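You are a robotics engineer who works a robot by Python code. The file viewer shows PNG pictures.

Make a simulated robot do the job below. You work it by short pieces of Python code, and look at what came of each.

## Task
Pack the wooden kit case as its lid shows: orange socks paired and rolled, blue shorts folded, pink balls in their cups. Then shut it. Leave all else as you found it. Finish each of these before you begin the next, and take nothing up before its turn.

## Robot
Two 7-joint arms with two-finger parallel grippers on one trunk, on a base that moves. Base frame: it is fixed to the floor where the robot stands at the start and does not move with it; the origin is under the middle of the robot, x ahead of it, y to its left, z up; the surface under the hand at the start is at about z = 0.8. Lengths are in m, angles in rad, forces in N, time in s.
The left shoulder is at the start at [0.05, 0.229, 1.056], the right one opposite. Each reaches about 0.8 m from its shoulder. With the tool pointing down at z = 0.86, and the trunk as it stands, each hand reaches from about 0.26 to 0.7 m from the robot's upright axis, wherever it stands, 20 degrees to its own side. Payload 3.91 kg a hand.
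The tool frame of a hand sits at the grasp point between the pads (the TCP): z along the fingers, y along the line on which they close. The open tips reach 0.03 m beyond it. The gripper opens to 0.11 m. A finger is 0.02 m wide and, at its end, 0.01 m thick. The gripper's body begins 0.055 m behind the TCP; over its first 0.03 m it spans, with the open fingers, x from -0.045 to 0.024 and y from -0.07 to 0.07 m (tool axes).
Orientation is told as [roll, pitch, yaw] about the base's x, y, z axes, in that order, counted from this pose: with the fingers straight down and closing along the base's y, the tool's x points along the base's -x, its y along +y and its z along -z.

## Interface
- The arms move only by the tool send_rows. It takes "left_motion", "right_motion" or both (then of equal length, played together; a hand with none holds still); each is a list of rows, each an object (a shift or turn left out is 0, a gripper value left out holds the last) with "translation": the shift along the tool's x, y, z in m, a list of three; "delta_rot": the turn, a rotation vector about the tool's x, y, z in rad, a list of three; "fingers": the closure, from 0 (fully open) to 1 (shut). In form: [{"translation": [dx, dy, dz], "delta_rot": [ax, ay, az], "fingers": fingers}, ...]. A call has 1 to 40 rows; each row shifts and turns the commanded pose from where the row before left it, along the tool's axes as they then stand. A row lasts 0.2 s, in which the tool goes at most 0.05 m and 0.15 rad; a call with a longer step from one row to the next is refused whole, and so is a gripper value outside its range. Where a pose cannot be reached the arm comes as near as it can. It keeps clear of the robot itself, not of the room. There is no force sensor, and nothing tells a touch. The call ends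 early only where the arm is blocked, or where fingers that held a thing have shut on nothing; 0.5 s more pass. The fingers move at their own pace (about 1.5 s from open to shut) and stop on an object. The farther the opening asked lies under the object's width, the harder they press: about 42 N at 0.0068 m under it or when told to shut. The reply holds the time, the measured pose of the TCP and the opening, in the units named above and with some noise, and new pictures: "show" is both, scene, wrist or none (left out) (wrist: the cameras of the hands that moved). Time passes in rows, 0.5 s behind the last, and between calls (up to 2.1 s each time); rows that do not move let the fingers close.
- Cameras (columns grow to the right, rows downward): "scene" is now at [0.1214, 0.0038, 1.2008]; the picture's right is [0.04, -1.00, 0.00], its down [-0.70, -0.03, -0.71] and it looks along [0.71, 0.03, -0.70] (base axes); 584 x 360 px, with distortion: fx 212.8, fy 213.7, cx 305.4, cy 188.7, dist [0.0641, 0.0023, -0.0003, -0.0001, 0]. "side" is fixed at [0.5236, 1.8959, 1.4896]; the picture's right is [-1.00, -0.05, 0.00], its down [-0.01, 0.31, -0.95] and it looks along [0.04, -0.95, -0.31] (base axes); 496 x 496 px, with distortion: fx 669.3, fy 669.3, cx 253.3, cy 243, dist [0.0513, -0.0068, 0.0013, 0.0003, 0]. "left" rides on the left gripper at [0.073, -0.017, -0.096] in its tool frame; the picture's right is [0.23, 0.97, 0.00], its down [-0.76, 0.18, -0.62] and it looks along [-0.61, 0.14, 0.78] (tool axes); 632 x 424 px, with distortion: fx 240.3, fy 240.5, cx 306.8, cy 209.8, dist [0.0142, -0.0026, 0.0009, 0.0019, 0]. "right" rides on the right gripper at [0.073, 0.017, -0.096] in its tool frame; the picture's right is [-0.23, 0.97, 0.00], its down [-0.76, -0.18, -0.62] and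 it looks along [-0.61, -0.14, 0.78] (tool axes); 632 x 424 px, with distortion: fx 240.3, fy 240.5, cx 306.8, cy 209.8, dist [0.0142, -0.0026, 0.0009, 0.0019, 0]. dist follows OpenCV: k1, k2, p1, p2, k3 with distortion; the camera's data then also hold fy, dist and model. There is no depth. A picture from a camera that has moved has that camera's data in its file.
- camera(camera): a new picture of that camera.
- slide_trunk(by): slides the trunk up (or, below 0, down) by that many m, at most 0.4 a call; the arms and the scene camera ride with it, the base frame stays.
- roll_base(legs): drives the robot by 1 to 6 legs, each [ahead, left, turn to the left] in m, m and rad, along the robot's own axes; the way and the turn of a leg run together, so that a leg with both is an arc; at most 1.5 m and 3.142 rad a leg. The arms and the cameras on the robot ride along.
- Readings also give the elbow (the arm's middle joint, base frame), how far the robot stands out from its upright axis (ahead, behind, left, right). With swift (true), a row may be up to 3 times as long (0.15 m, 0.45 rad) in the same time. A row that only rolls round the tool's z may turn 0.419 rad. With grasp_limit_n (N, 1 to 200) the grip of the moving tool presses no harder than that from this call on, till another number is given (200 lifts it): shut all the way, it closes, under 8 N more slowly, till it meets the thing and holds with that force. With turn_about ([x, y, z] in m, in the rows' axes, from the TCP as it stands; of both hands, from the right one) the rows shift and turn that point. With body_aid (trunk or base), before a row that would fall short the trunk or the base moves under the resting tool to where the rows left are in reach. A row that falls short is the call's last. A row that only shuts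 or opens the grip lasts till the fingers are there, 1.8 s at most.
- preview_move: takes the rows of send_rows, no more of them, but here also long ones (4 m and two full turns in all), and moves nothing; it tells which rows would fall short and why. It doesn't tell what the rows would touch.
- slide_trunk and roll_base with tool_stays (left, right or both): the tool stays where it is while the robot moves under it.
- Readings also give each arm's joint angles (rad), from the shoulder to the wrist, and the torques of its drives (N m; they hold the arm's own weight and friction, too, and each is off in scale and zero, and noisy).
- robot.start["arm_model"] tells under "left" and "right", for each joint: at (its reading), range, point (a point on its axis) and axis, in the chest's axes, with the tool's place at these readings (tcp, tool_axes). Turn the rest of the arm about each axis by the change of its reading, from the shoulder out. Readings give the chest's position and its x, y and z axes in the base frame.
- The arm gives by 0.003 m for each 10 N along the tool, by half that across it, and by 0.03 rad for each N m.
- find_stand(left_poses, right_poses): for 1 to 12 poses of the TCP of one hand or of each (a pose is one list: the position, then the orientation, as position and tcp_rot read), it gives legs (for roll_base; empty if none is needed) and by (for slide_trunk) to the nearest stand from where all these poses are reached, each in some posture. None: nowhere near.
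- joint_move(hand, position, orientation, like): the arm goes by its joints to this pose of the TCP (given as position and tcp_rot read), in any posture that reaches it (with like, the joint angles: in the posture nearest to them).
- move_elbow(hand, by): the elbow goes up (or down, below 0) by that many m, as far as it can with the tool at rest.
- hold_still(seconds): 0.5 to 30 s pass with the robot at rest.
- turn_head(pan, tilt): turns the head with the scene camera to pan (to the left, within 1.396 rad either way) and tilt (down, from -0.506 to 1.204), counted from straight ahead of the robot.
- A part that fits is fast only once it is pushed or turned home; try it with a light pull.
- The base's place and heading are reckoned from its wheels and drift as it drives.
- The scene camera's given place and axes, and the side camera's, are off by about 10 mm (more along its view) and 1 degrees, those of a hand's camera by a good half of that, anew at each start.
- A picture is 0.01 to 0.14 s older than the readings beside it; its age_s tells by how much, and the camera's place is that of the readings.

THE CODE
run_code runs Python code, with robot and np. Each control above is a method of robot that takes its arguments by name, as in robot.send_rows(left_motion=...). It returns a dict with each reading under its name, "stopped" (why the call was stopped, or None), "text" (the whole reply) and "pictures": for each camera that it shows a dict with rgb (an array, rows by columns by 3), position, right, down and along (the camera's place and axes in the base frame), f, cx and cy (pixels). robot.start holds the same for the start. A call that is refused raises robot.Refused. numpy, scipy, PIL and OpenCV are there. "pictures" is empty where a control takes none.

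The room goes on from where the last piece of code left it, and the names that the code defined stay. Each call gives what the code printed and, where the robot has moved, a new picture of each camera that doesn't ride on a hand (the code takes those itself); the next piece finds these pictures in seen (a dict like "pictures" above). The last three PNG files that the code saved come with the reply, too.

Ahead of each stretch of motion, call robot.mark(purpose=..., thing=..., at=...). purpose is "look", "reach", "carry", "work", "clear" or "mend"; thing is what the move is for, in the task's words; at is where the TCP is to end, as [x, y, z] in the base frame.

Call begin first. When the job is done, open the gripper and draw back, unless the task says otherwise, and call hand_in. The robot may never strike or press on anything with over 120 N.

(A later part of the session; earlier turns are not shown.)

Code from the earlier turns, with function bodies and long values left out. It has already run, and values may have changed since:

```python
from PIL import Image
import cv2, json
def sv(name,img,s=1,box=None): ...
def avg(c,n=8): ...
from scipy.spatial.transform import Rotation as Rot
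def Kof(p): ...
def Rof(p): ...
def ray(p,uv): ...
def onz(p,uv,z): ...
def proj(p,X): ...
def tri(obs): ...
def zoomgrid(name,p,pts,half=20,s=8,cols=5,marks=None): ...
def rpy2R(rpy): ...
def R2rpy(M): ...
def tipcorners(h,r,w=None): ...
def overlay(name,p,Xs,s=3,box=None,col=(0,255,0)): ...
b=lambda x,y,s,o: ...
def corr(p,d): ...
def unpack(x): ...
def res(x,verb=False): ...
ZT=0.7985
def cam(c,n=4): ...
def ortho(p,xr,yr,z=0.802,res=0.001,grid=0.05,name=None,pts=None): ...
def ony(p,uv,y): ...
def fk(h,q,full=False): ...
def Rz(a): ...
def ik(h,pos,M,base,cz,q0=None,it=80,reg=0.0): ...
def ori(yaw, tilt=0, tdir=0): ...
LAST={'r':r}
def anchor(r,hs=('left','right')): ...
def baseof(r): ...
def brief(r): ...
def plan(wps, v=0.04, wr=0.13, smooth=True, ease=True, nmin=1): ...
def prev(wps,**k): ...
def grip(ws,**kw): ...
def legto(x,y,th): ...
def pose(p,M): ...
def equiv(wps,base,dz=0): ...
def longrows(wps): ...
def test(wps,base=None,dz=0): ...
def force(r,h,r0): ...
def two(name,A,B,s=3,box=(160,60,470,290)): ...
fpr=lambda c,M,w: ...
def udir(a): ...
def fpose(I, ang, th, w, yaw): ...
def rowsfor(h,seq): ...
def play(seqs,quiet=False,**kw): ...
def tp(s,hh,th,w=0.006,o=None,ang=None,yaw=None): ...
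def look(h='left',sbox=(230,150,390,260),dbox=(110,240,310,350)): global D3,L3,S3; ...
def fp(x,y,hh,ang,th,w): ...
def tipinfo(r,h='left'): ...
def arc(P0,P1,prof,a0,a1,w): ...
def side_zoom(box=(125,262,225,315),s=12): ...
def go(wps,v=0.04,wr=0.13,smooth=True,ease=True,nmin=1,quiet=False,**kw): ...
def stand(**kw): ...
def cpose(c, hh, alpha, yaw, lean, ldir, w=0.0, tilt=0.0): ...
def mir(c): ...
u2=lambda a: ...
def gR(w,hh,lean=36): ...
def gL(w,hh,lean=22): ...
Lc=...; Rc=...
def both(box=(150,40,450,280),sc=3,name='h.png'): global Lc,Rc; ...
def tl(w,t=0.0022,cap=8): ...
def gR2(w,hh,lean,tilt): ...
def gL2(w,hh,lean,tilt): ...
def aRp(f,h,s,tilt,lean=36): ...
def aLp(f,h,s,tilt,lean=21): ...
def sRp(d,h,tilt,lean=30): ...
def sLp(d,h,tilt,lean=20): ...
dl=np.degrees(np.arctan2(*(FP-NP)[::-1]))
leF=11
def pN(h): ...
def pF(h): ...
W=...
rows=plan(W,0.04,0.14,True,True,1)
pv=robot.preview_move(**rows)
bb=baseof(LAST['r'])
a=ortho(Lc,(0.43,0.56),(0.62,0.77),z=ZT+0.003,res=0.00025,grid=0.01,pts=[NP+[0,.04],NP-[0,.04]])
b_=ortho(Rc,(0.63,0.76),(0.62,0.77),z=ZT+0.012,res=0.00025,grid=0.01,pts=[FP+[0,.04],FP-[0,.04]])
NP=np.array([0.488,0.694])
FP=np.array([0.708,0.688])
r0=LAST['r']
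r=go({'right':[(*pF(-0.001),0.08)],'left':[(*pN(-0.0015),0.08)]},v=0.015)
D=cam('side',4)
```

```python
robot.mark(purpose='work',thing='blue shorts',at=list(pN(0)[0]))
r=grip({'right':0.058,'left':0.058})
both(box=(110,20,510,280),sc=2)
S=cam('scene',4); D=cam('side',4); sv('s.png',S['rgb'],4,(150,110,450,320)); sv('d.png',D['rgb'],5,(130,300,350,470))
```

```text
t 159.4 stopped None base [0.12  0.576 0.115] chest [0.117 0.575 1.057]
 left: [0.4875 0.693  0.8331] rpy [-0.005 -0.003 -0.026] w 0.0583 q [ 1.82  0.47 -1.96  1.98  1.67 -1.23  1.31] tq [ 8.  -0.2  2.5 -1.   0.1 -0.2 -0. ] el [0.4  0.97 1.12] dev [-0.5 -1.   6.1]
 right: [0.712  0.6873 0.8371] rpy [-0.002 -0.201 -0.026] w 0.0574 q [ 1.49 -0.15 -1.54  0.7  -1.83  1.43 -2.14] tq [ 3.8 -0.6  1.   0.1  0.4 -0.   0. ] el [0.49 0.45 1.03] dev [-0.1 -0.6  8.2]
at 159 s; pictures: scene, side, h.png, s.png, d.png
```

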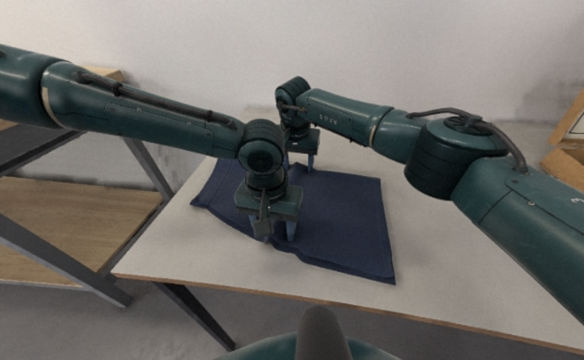

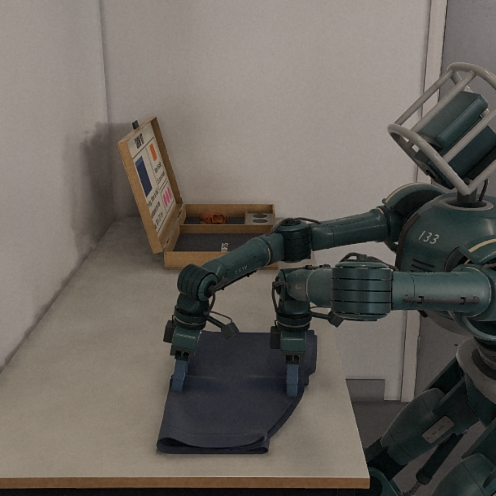

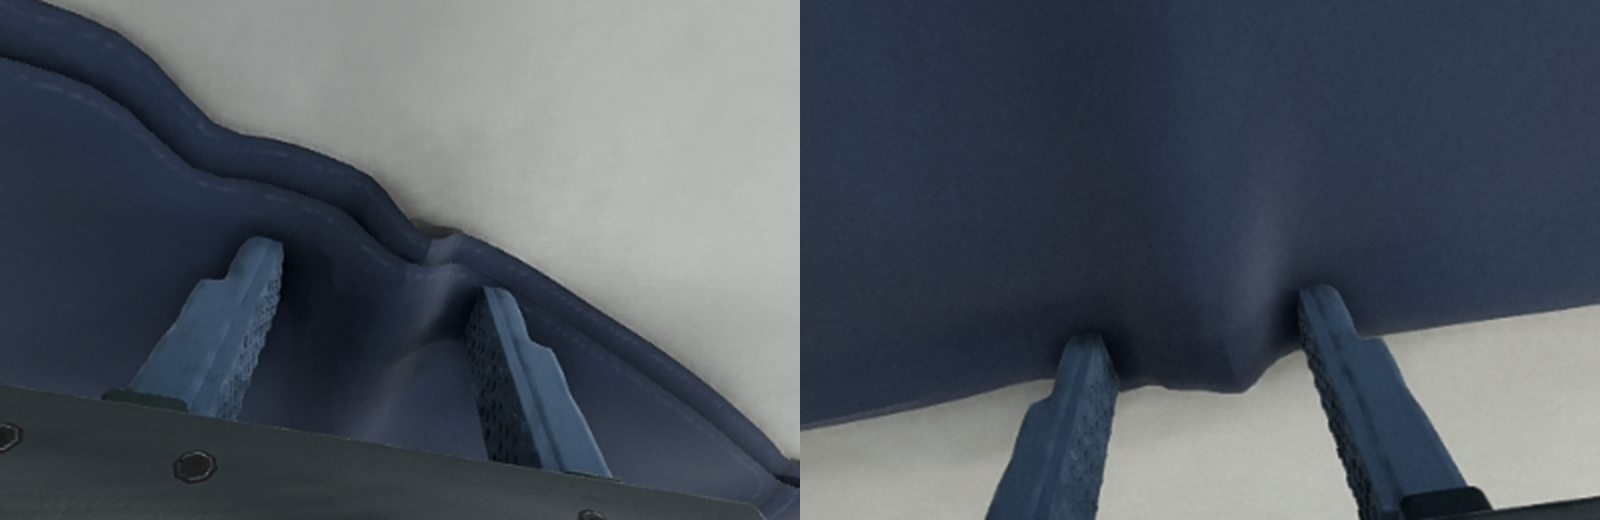

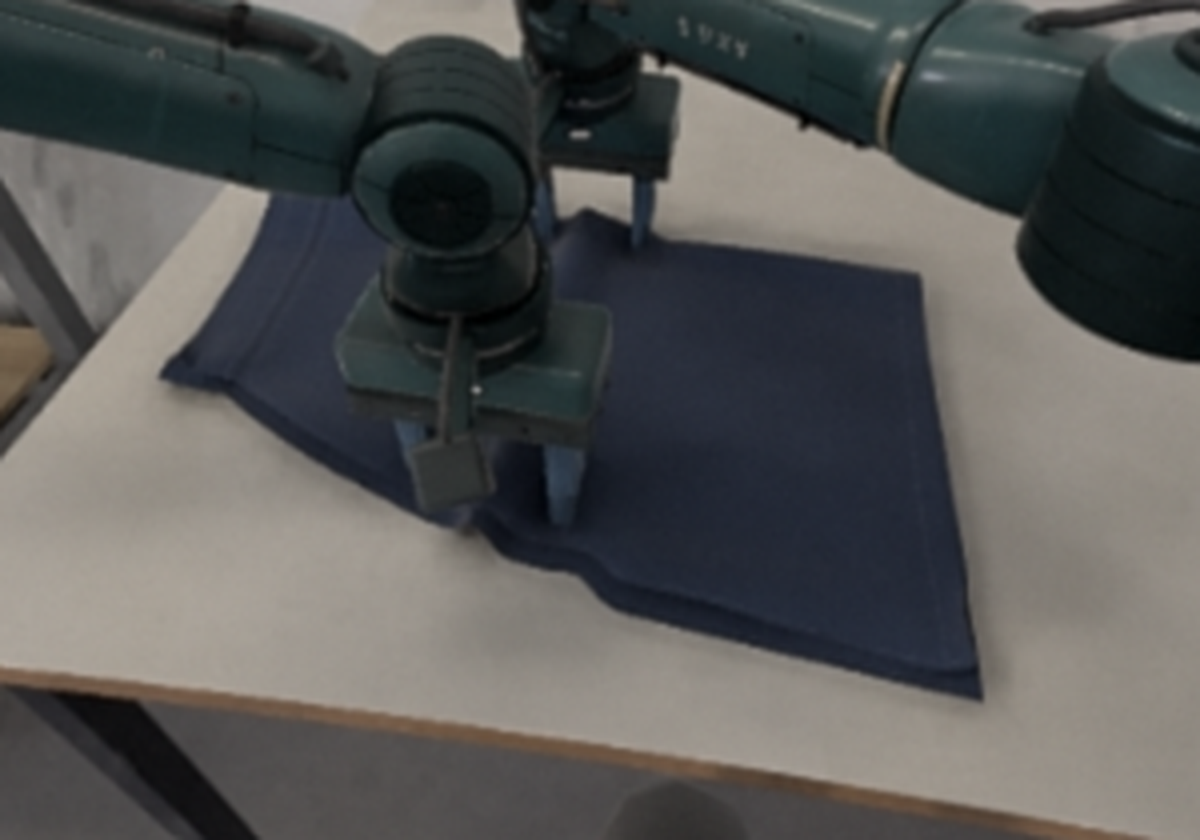

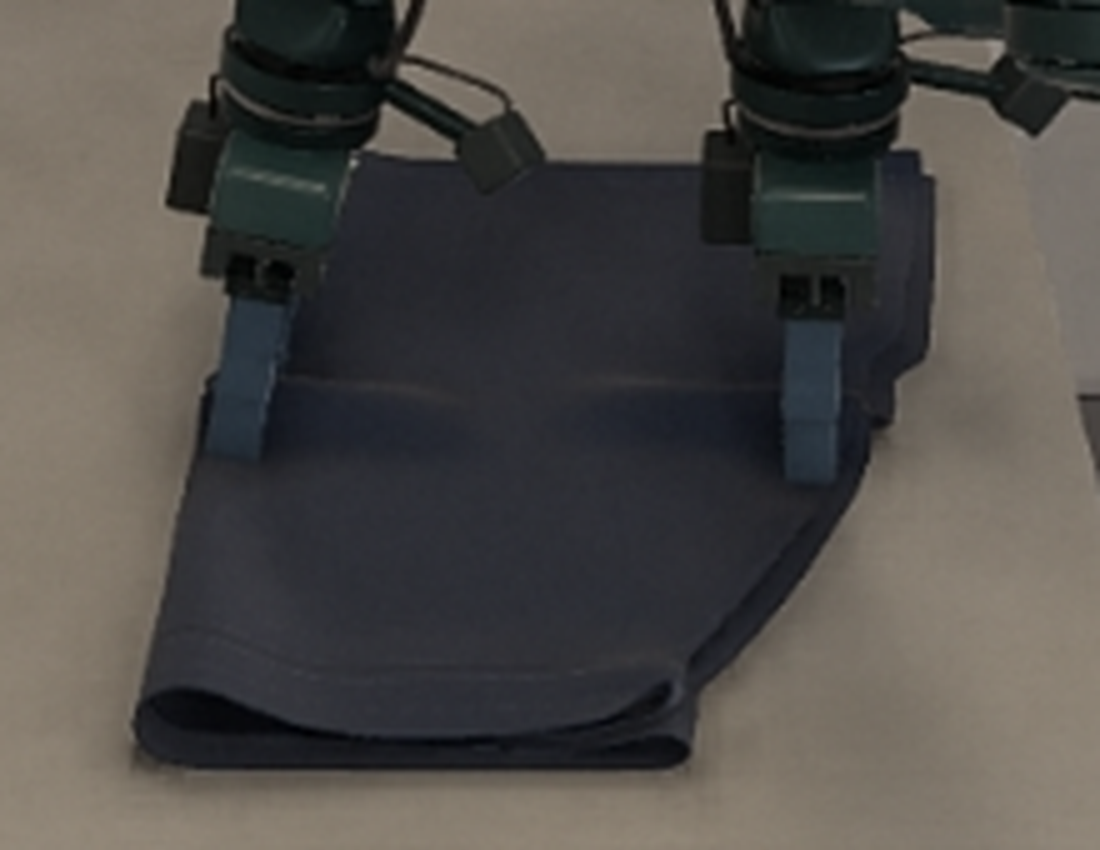

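```python
rows=[{'fingers':1-w/0.11} for w in(0.04,0.022,0.0)]
r=robot.send_rows(left_motion=rows,right_motion=rows); LAST['r']=r; brief(r)
both(box=(110,20,510,280),sc=2)
S=cam('scene',4); D=cam('side',4); sv('s.png',S['rgb'],4,(150,110,450,320)); sv('d.png',D['rgb'],5,(130,300,350,470))
```

```text
t 161.6 stopped None base [0.12  0.576 0.115] chest [0.117 0.575 1.057]
 left: [0.4873 0.6921 0.8333] rpy [-0.004 -0.008 -0.026] w 0.0108 q [ 1.82  0.47 -1.96  1.99  1.66 -1.23  1.31] tq [ 9.3  0.2  1.9 -0.1  0.1 -0.4  0. ] el [0.4  0.97 1.12] dev [-0.7 -1.9  6.3]
 right: [0.7116 0.6894 0.8377] rpy [ 0.007 -0.194 -0.025] w 0.011 q [ 1.49 -0.15 -1.53  0.69 -1.82  1.43 -2.14] tq [ 4.1  3.   0.7 -1.  -0.3  0.3 -0.1] el [0.49 0.46 1.03] dev [-0.5  1.5  8.8]
at 162 s; pictures: scene, side, h.png, s.png, d.png
```

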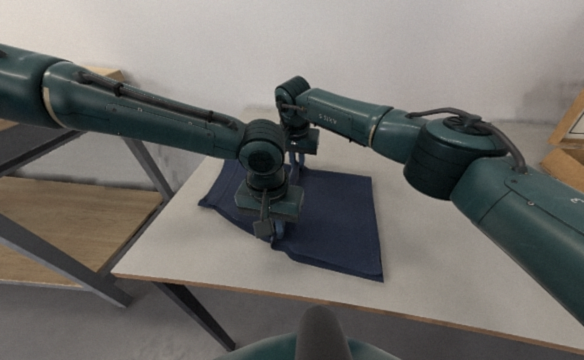

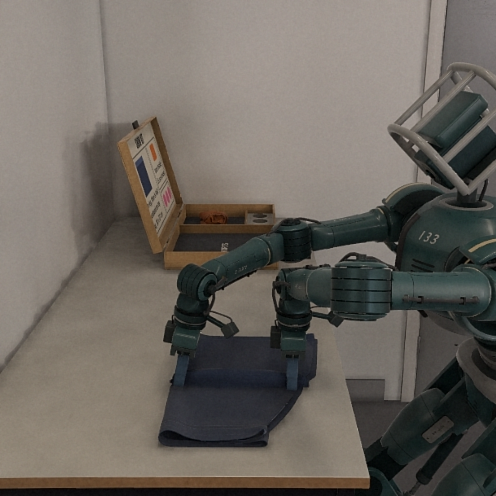

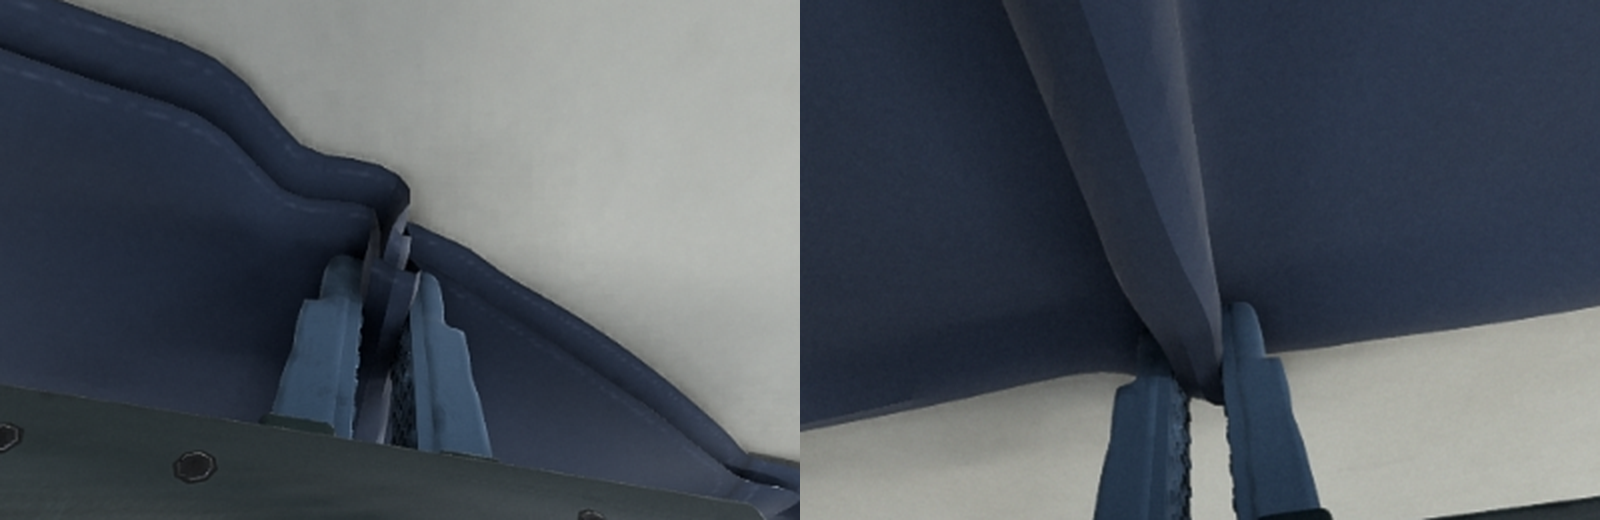

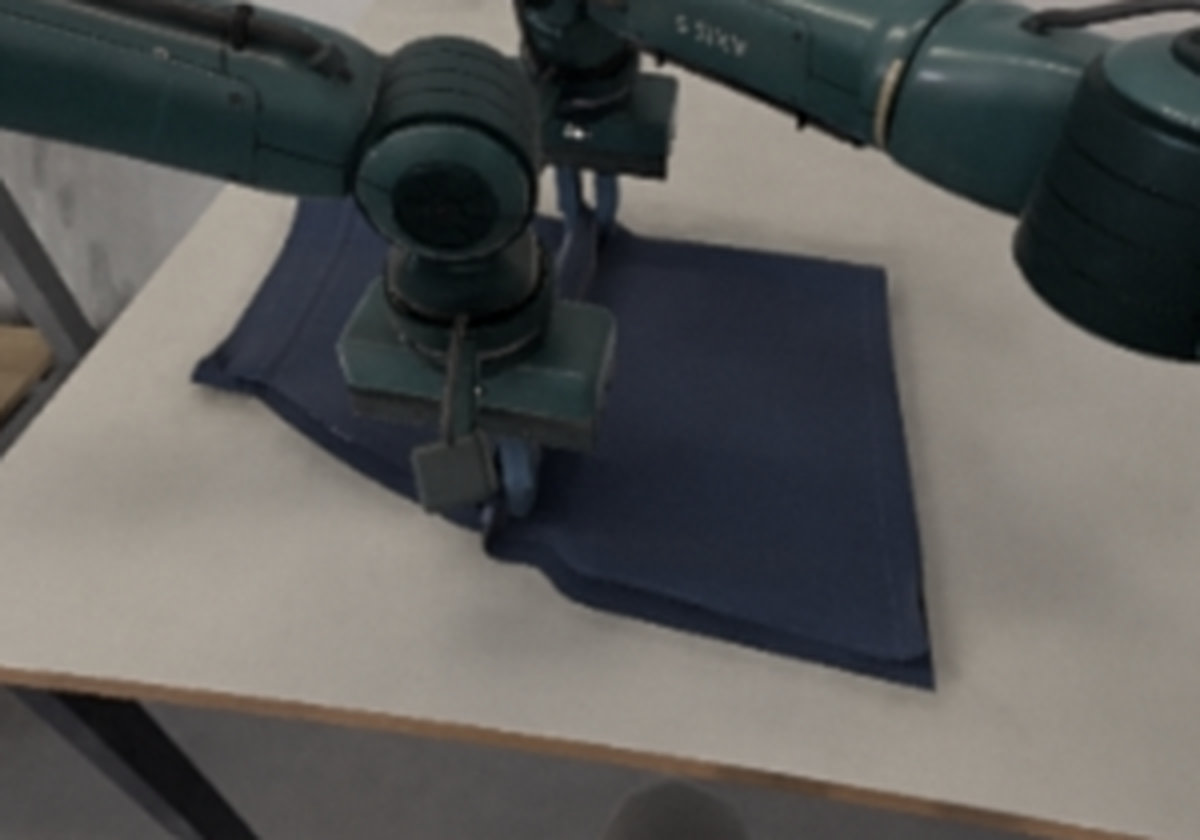

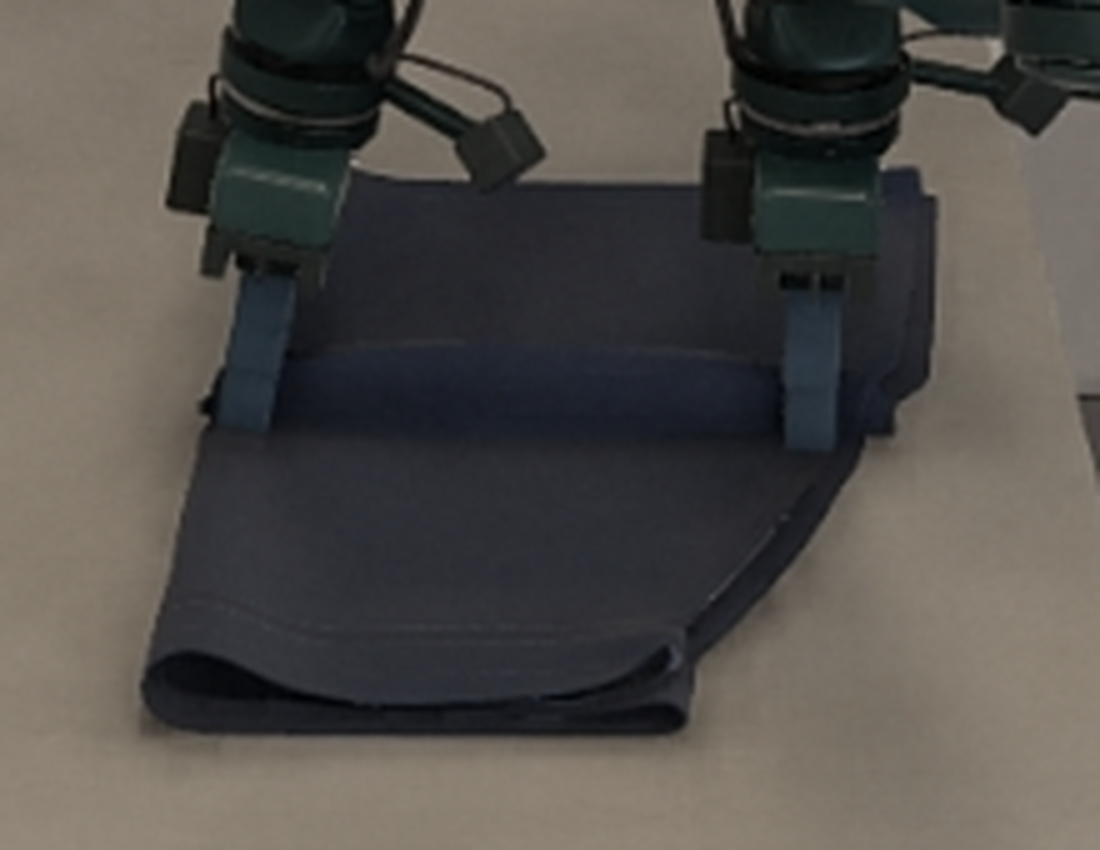

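```python
robot.mark(purpose='carry',thing='blue shorts',at=[0.60,-0.06,0.85])
r=go({'right':[pF(0.10)],'left':[pN(0.097)]},v=0.022)
both(box=(110,0,510,280),sc=2)
S=cam('scene',4); D=cam('side',4); sv('s.png',S['rgb'],4,(150,70,450,320)); sv('d.png',D['rgb'],4,(130,260,350,470))
```

```text
t 163.6 stopped None base [0.12  0.576 0.115] chest [0.119 0.576 1.057]
 left: [0.4879 0.6939 0.9256] rpy [ 0.002  0.    -0.028] w 0.0103 q [ 1.98  0.51 -1.83  1.97  1.88 -1.39  1.25] tq [11.9  0.1  6.  -1.6  0.2 -0.   0.1] el [0.38 0.97 1.16] dev [-0.1 -0.1  0.1]
 right: [0.7124 0.6871 0.9301] rpy [ 0.003 -0.187 -0.026] w 0.0103 q [ 1.65 -0.16 -1.47  0.67 -1.74  1.58 -2.17] tq [10.   2.5  2.5 -0.4 -0.3  0.   0. ] el [0.49 0.46 1.08] dev [ 0.3 -0.8  0.2]
at 164 s; pictures: scene, side, h.png, s.png, d.png
```

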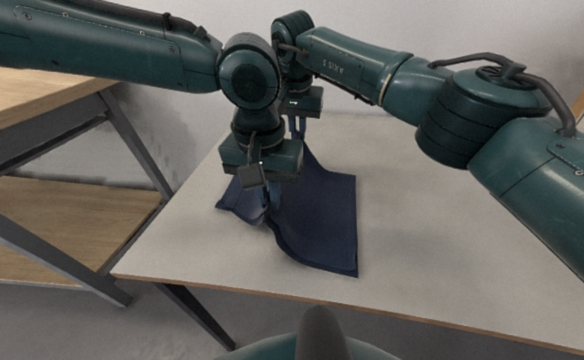

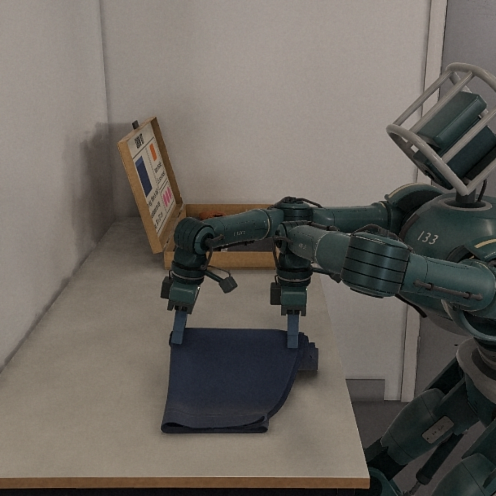

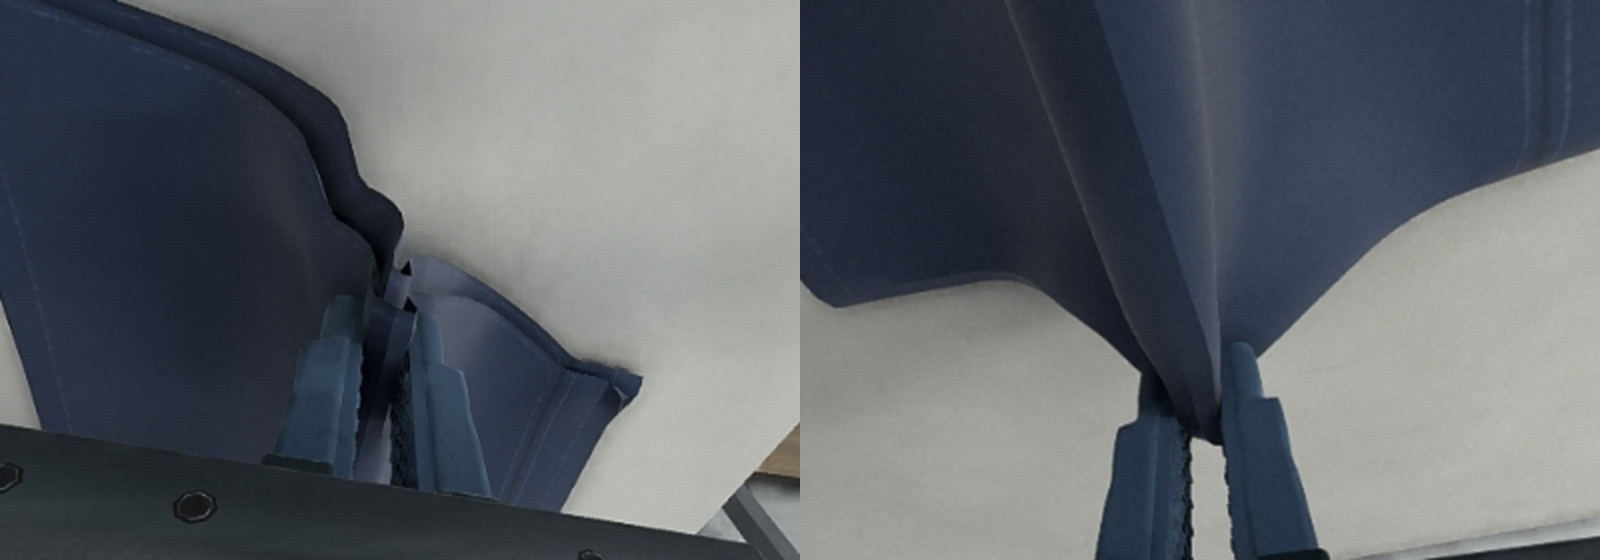

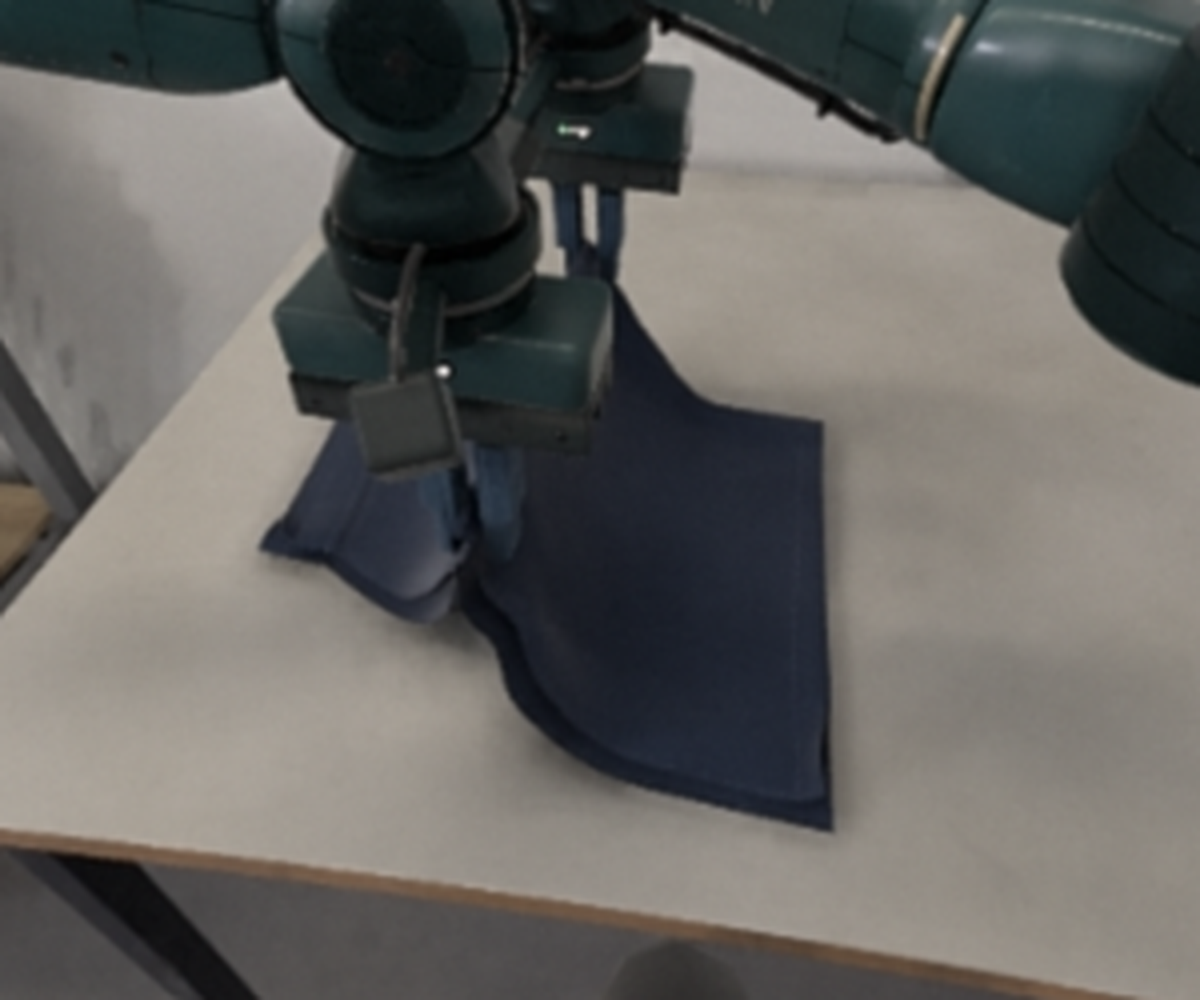

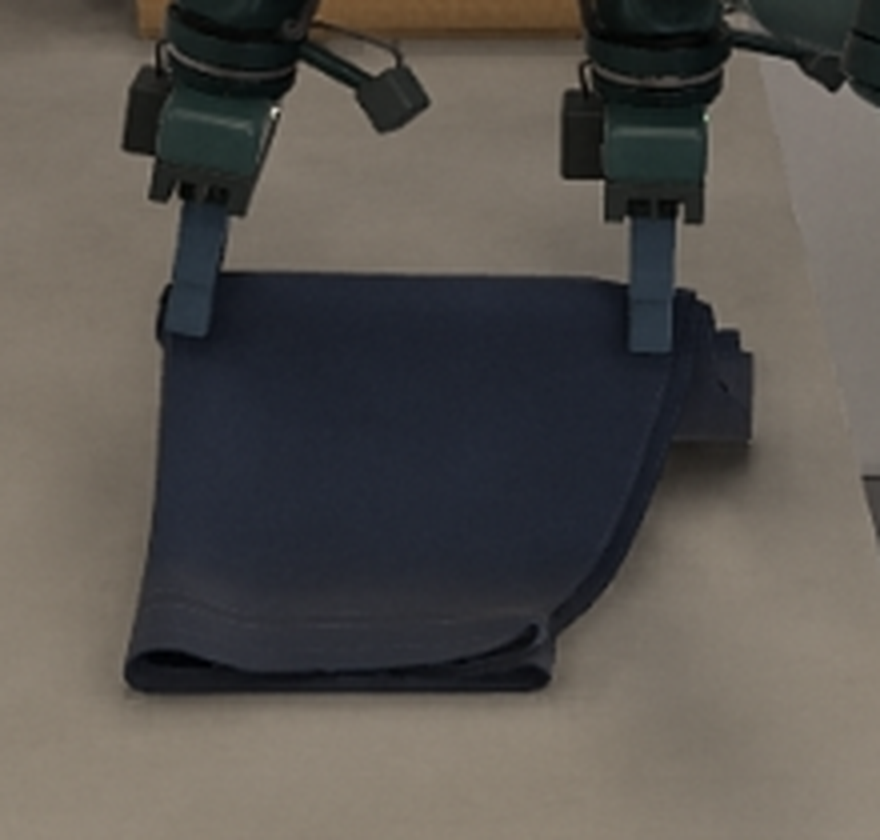

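```python
r=robot.slide_trunk(by=0.2); LAST['r']=r; anchor(r); brief(r)
G0=np.r_[(NP+FP)/2,ZT+0.097]; RG0=Rz(np.radians(dl))
REL={h:(RG0.T@(p[0]-G0),RG0.T@p[1]) for h,p in(('right',pF(0.10)),('left',pN(0.097)))}
def hold(C,rot,tilt=0):
    # rot: heading (deg) of the fold line (left->right hand); tilt: tips swing toward the waist side
    Rg=Rz(np.radians(rot))@Rot.from_rotvec([np.radians(tilt),0,0]).as_matrix()
    return {h:(np.array(C)+Rg@REL[h][0],Rg@REL[h][1]) for h in REL}
def seq(L): 
    H=[hold(*a) for a in L]; return {h:[x[h] for x in H] for h in REL}
print(hold((0.8,-0.16,1.1),-88.6,15))
BS=(0.22,0.05,-0.2)
lay=[((0.74,-0.17,1.105),-88.6,5),((0.81,-0.17,1.06),-88.6,12),((0.76,-0.17,0.95),-88.6,18),((0.66,-0.17,0.86),-88.6,20),((0.60,-0.17,0.825),-88.6,20)]
bb=baseof(r); q0={h:np.array(r[h+'_joint angles']) for h in REL}
for a in lay:
    H=hold(*a)
    for h in H:
        q,e,el=ik(h,*H[h],BS,r['chest position'][2],q0[h]); q0[h]=q; print(h,q.round(2),round(e,4),el.round(3))
print(r['text'])
S=cam('scene',4); D=cam('side',4); sv('d.png',D['rgb'],4,(130,160,350,420))
```

```text
t 166.6 stopped None base [0.12  0.576 0.115] chest [0.119 0.576 1.258]
 left: [0.4873 0.6938 1.1245] rpy [ 0.004  0.    -0.028] w 0.0103 q [ 1.99  0.5  -1.84  1.98  1.88 -1.38  1.25] tq [12.9  0.6  6.3 -2.   0.4 -0.1  0. ] el [0.38 0.97 1.37] dev [0. 0. 0.]
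 right: [0.7121 0.6878 1.1283] rpy [ 0.003 -0.187 -0.026] w 0.0103 q [ 1.64 -0.16 -1.47  0.68 -1.75  1.58 -2.17] tq [11.3  2.5  3.  -0.4 -0.3  0.1 -0. ] el [0.49 0.46 1.28] dev [0. 0. 0.]
{'right': (array([ 0.7938, -0.2743,  1.1332]), array([[ 0.0254,  0.9656,  0.2586],
       [ 0.9825,  0.0236, -0.1845],
       [-0.1843,  0.2588, -0.9482]])), 'left': (array([ 0.7896, -0.0502,  1.129 ]), array([[-0.0244,  0.9656,  0.2587],
       [ 0.9997,  0.0236,  0.0063],
       [-0.    ,  0.2588, -0.9659]]))}
right [ 1.63  0.57 -1.44  1.31 -1.78  1.75 -1.08] 0.0001 [ 0.46  -0.386  1.276]
left [ 1.83  0.12 -1.75  1.22  1.77 -1.5  -0.27] 0.0 [0.613 0.221 1.332]
right [ 1.55  0.44 -1.47  1.06 -1.89  1.53 -1.16] 0.0002 [ 0.485 -0.353  1.254]
left [ 1.73  0.05 -1.82  1.01  1.64 -1.38 -0.39] 0.0001 [0.615 0.2   1.303]
right [ 1.35  0.65 -1.54  1.44 -2.08  1.3  -0.89] 0.0001 [ 0.438 -0.402  1.201]
left [ 1.63  0.08 -1.99  1.32  1.4  -1.16 -0.02] 0.0 [0.62  0.21  1.267]
right [ 1.16  0.85 -1.65  1.78 -2.35  1.17 -0.61] 0.0 [ 0.376 -0.44   1.168]
left [ 1.51  0.01 -2.14  1.55  1.13 -1.12  0.42] 0.0 [0.615 0.189 1.229]
right [ 1.05  0.94 -1.71  1.92 -2.51  1.14 -0.48] 0.0001 [ 0.343 -0.453  1.157]
left [ 1.43 -0.06 -2.19  1.63  1.02 -1.15  0.62] 0.0001 [0.606 0.17  1.204]
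t: 166.6
left_position: [0.4873, 0.6938, 1.1245]
left_tcp_rot: [0.004, 0.0, -0.028]
left_grip_width: 0.0103
left_joint angles: [1.986, 0.501, -1.84, 1.976, 1.883, -1.381, 1.25]
left_joint torques: [12.92, 0.64, 6.26, -1.95, 0.42, -0.11, 0.01]
left_elbow: [0.383, 0.9709, 1.3661]
right_position: [0.7121, 0.6878, 1.1283]
right_tcp_rot: [0.003, -0.187, -0.026]
right_grip_width: 0.0103
right_joint angles: [1.642, -0.155, -1.468, 0.677, -1.751, 1.576, -2.171]
right_joint torques: [11.31, 2.49, 2.96, -0.39, -0.32, 0.08, -0.03]
right_elbow: [0.488, 0.457, 1.2819]
trunk travel left (down, up): [-0.477, 0.026]
robot x, y, heading: [0.1202, 0.5762, 0.115]
stands out: [0.64, 0.3, 0.42, 0.3]
chest position: [0.1189, 0.5758, 1.2575]
chest axes: [[0.9931, 0.1176, -0.0003], [-0.1176, 0.9931, -0.0001], [0.0003, 0.0001, 1.0]]
head pan, tilt: [0.042, 0.78]
at 169 s; pictures: scene, side, d.png
```

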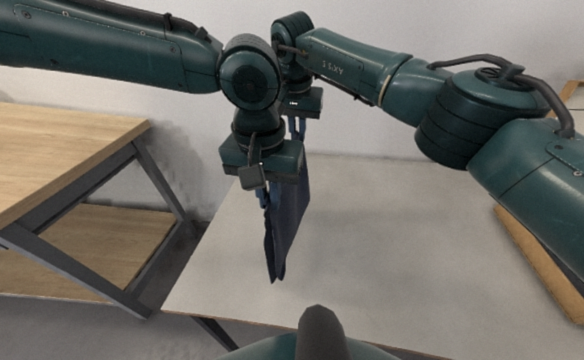

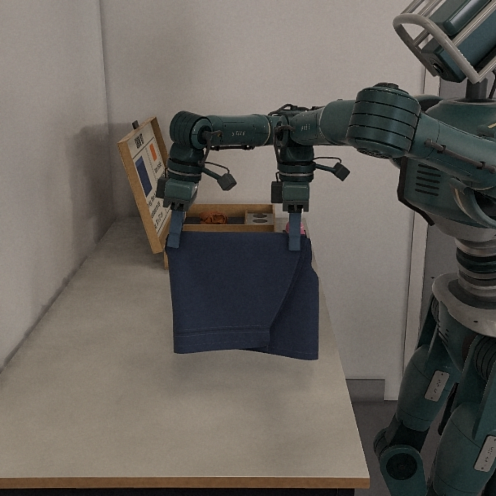

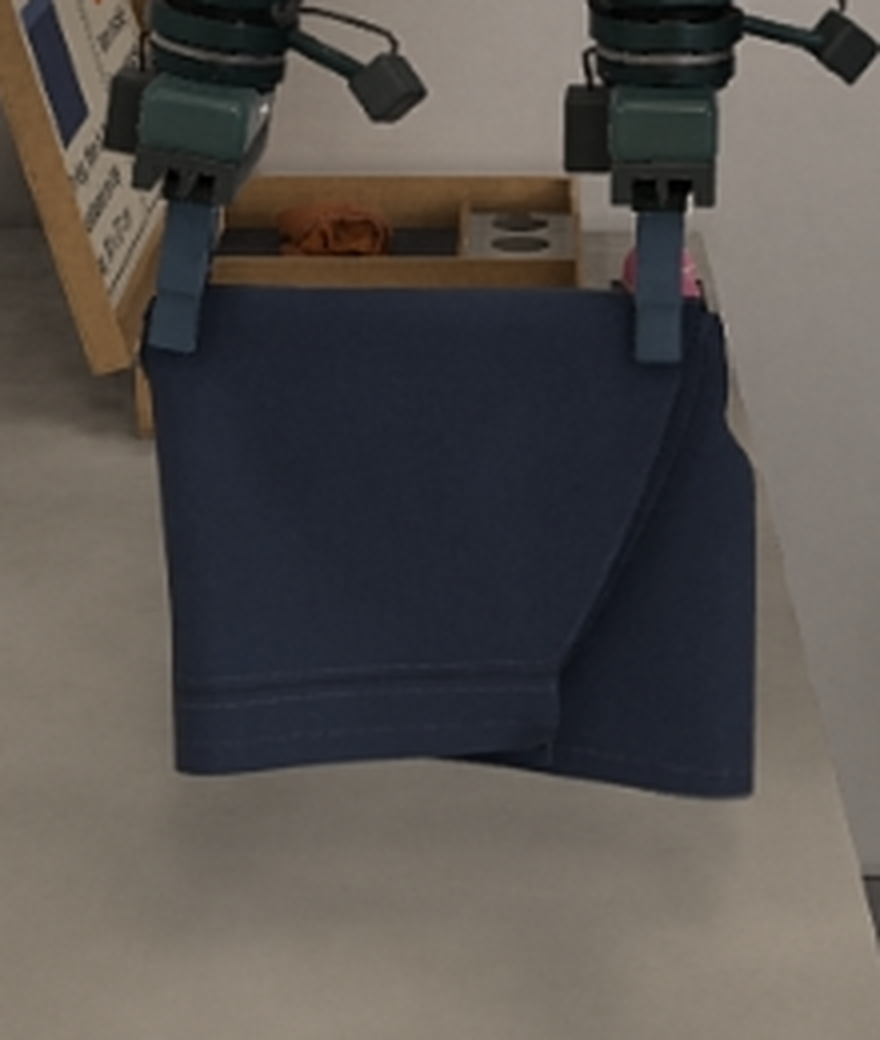

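```python
pts={'top far':((148,305),0.688),'top mid':((400,288),0.70),'top near':((718,315),0.69),'bulge far':((141,350),0.688),'waist far':((177,773),0.70),'waist near':((550,765),0.70),'hem outer':((753,796),0.675),'side':((755,475),0.68),'tipL':((659,361),0.71),'tipR':((172,351),0.703)}
O={}
for k,(u,y) in pts.items(): O[k]=ony(D,b(*u,4,(130,160)),y); print(k,O[k].round(4))
for h in('left','right'): tipinfo(LAST['r'],h)
Pz=np.array([[O[k][0],O[k][2]] for k in O if not k.startswith('tip')],np.float32); print(cv2.minAreaRect(Pz*1000))
both(box=(110,0,510,280),sc=2); sv('s.png',S['rgb'],6,(220,130,340,300))
```

```text
top far [0.7306 0.688  1.1129]
top mid [0.61   0.7    1.1261]
top near [0.4611 0.69   1.1113]
bulge far [0.7348 0.688  1.0905]
waist far [0.7237 0.7    0.8737]
waist near [0.5387 0.7    0.881 ]
hem outer [0.4368 0.675  0.8529]
side [0.4408 0.68   1.0274]
tipL [0.4889 0.71   1.0948]
tipR [0.7176 0.703  1.0951]
tips y-,y+ (inner corners) [0.4872 0.6888 0.296 ] [0.4874 0.6991 0.296 ]
tips y-,y+ (inner corners) [0.7175 0.6826 0.3003] [0.7178 0.6929 0.3003]
((586.1838989257812, 988.072021484375), (277.163818359375, 292.4808349609375), 88.67798614501953)
at 169 s; pictures: h.png, s.png
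```

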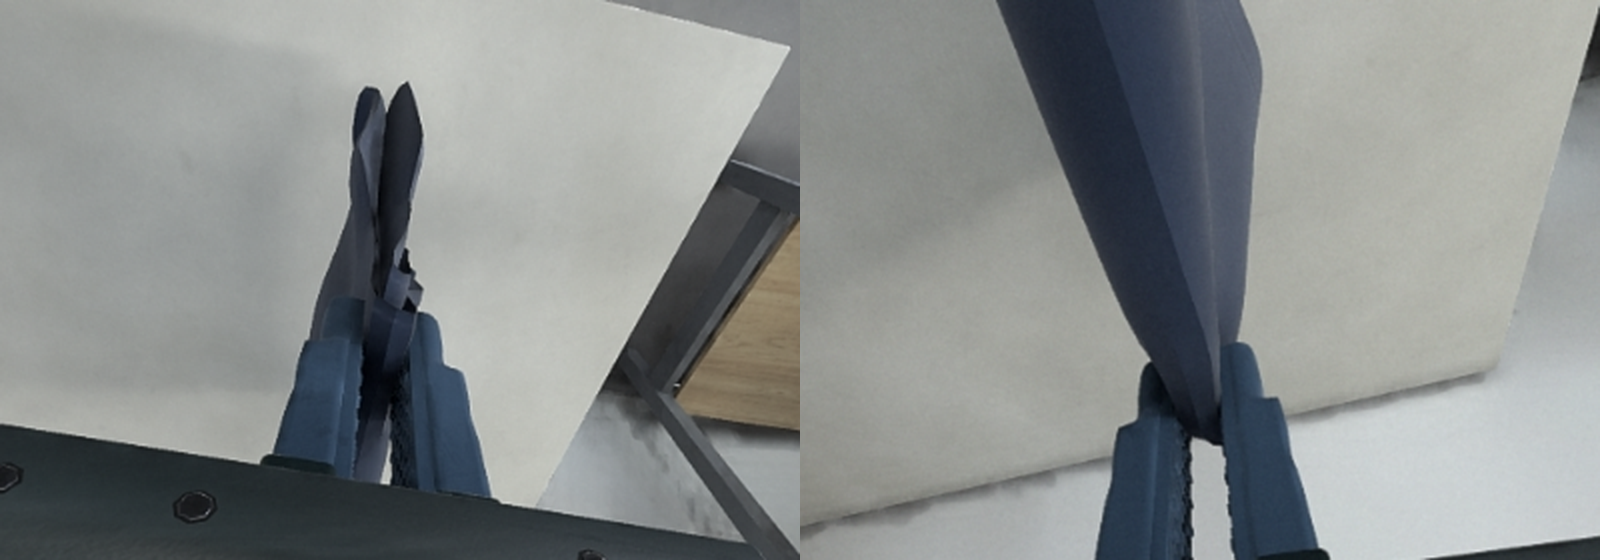

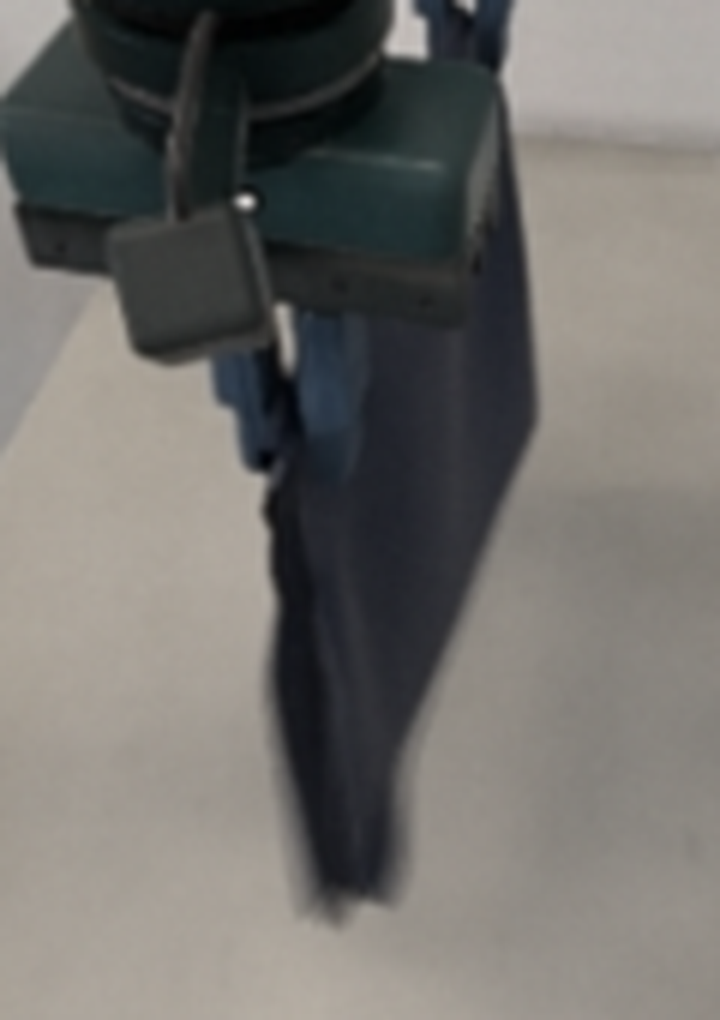

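```python
bb=baseof(LAST['r']); dth=bb[2]-BS[2]
Cw=Rz(dth)@(np.array([0.715,-0.173,0])-[BS[0],BS[1],0])+[bb[0],bb[1],0]; Cw[2]=1.135; rot1=-88.6+np.degrees(dth); print(Cw,rot1)
C0=np.r_[(NP+FP)/2,ZT+0.297]
W=seq([(C0+(Cw-C0)*s,dl+(rot1-dl)*s,6*s) for s in(0.2,0.4,0.6,0.8,1.0)])
rows=plan(W,0.03,0.085,True,True,1); pv=robot.preview_move(**rows); print(len(rows['left_motion']),pv['text'])
if 'every row' in pv['text']:
    r=go(W,v=0.03,wr=0.085)
    print(legto(*BS))
    S=cam('scene',2); D=cam('side',2); sv('s.png',S['rgb'],2); sv('d.png',D['rgb'],2)
```

```text
[0.6588 0.5187 1.135 ] -70.3874946513664
17 every row is in reach
t 173.0 stopped None base [0.12  0.576 0.115] chest [0.119 0.576 1.257]
 left: [0.6194 0.6206 1.1658] rpy [ 0.097 -0.005 -1.23 ] w 0.0096 q [ 1.89  0.13 -1.71  1.31  1.81 -1.54 -0.19] tq [15.7  2.4  5.4 -1.6 -0.2 -0.6  0. ] el [0.43 0.86 1.35] dev [ 0.4 -0.7  1. ]
 right: [0.6939 0.4107 1.1717] rpy [ 0.112 -0.194 -1.25 ] w 0.0084 q [ 1.68  0.64 -1.42  1.44 -1.74  1.81 -1.02] tq [ 9.1  2.2  4.3 -2.  -0.8  0.6 -0. ] el [0.47 0.22 1.29] dev [0.3 0.8 2.5]
[0.12309728167876362, -0.5235147040679781, -0.3179674845196962]
at 174 s; pictures: scene, side, s.png, d.png
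```

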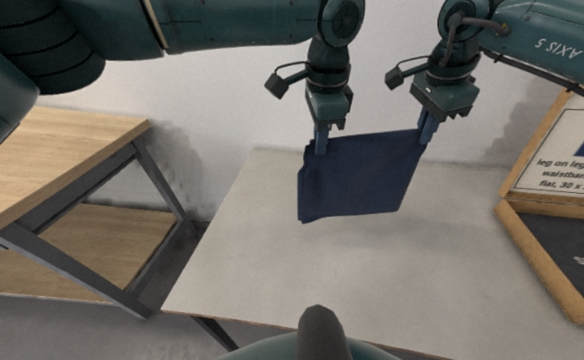

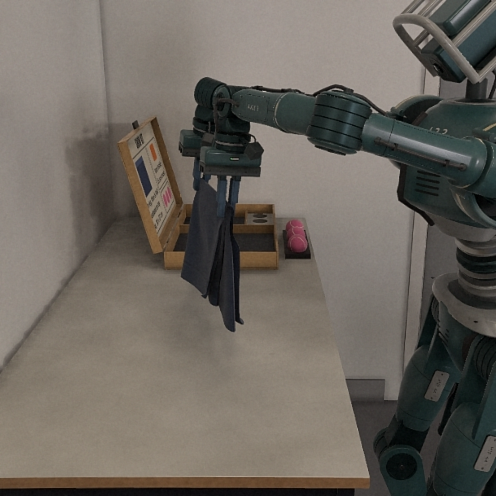

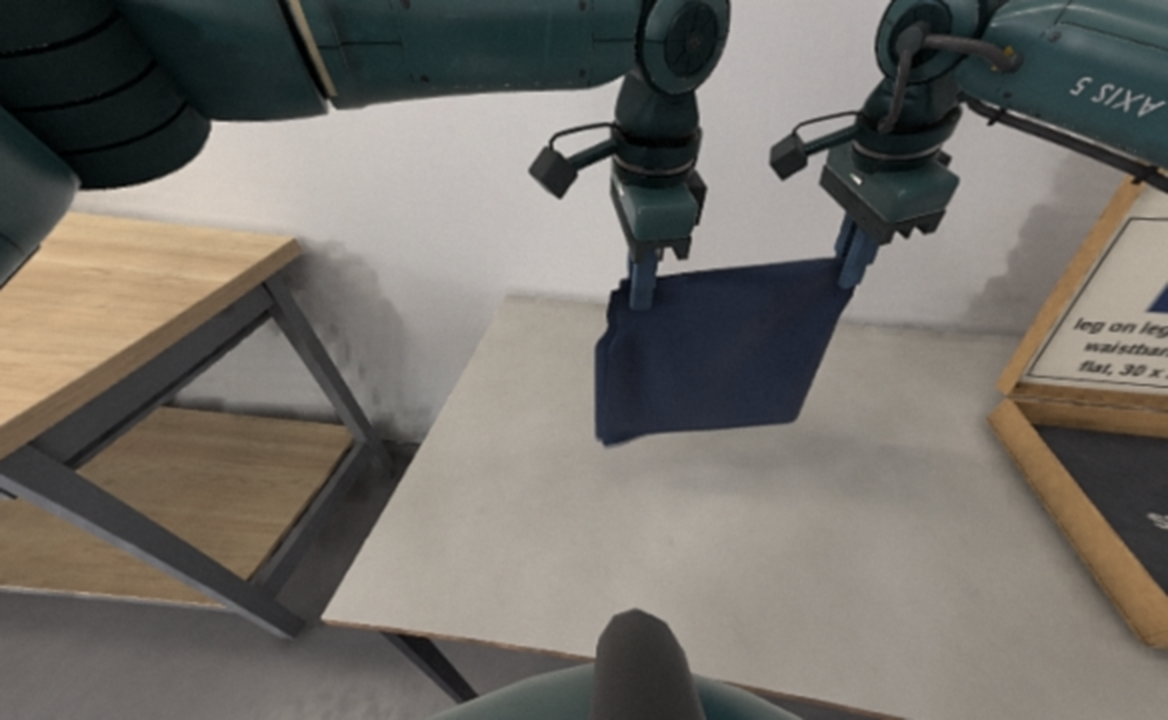

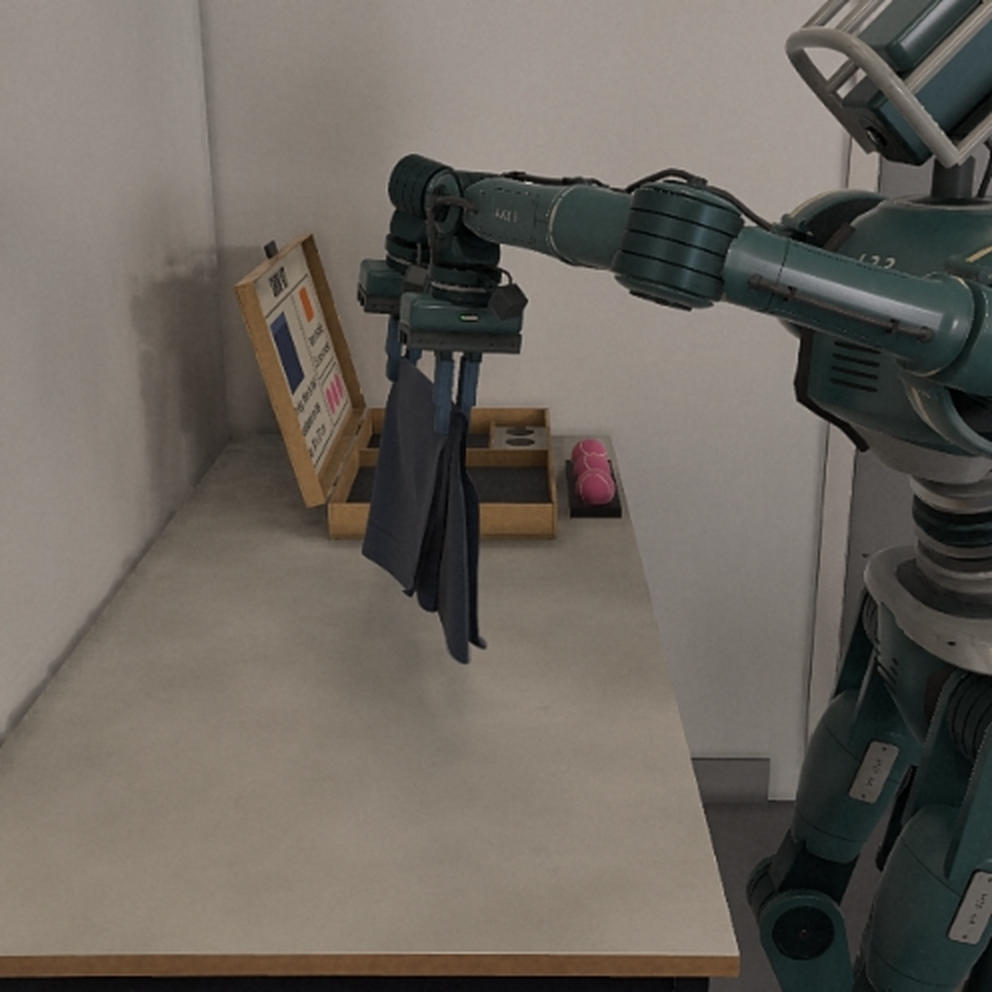

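```python
both(box=(200,20,420,240),sc=4)
S=cam('scene',2); D=cam('side',2); sv('s.png',S['rgb'],7,(285,100,450,230)); sv('d.png',D['rgb'],6,(160,160,270,340))
print(robot.camera(camera='left')['text'][:600])
```

```text
taken
at 174 s; pictures: h.png, s.png, d.png
```

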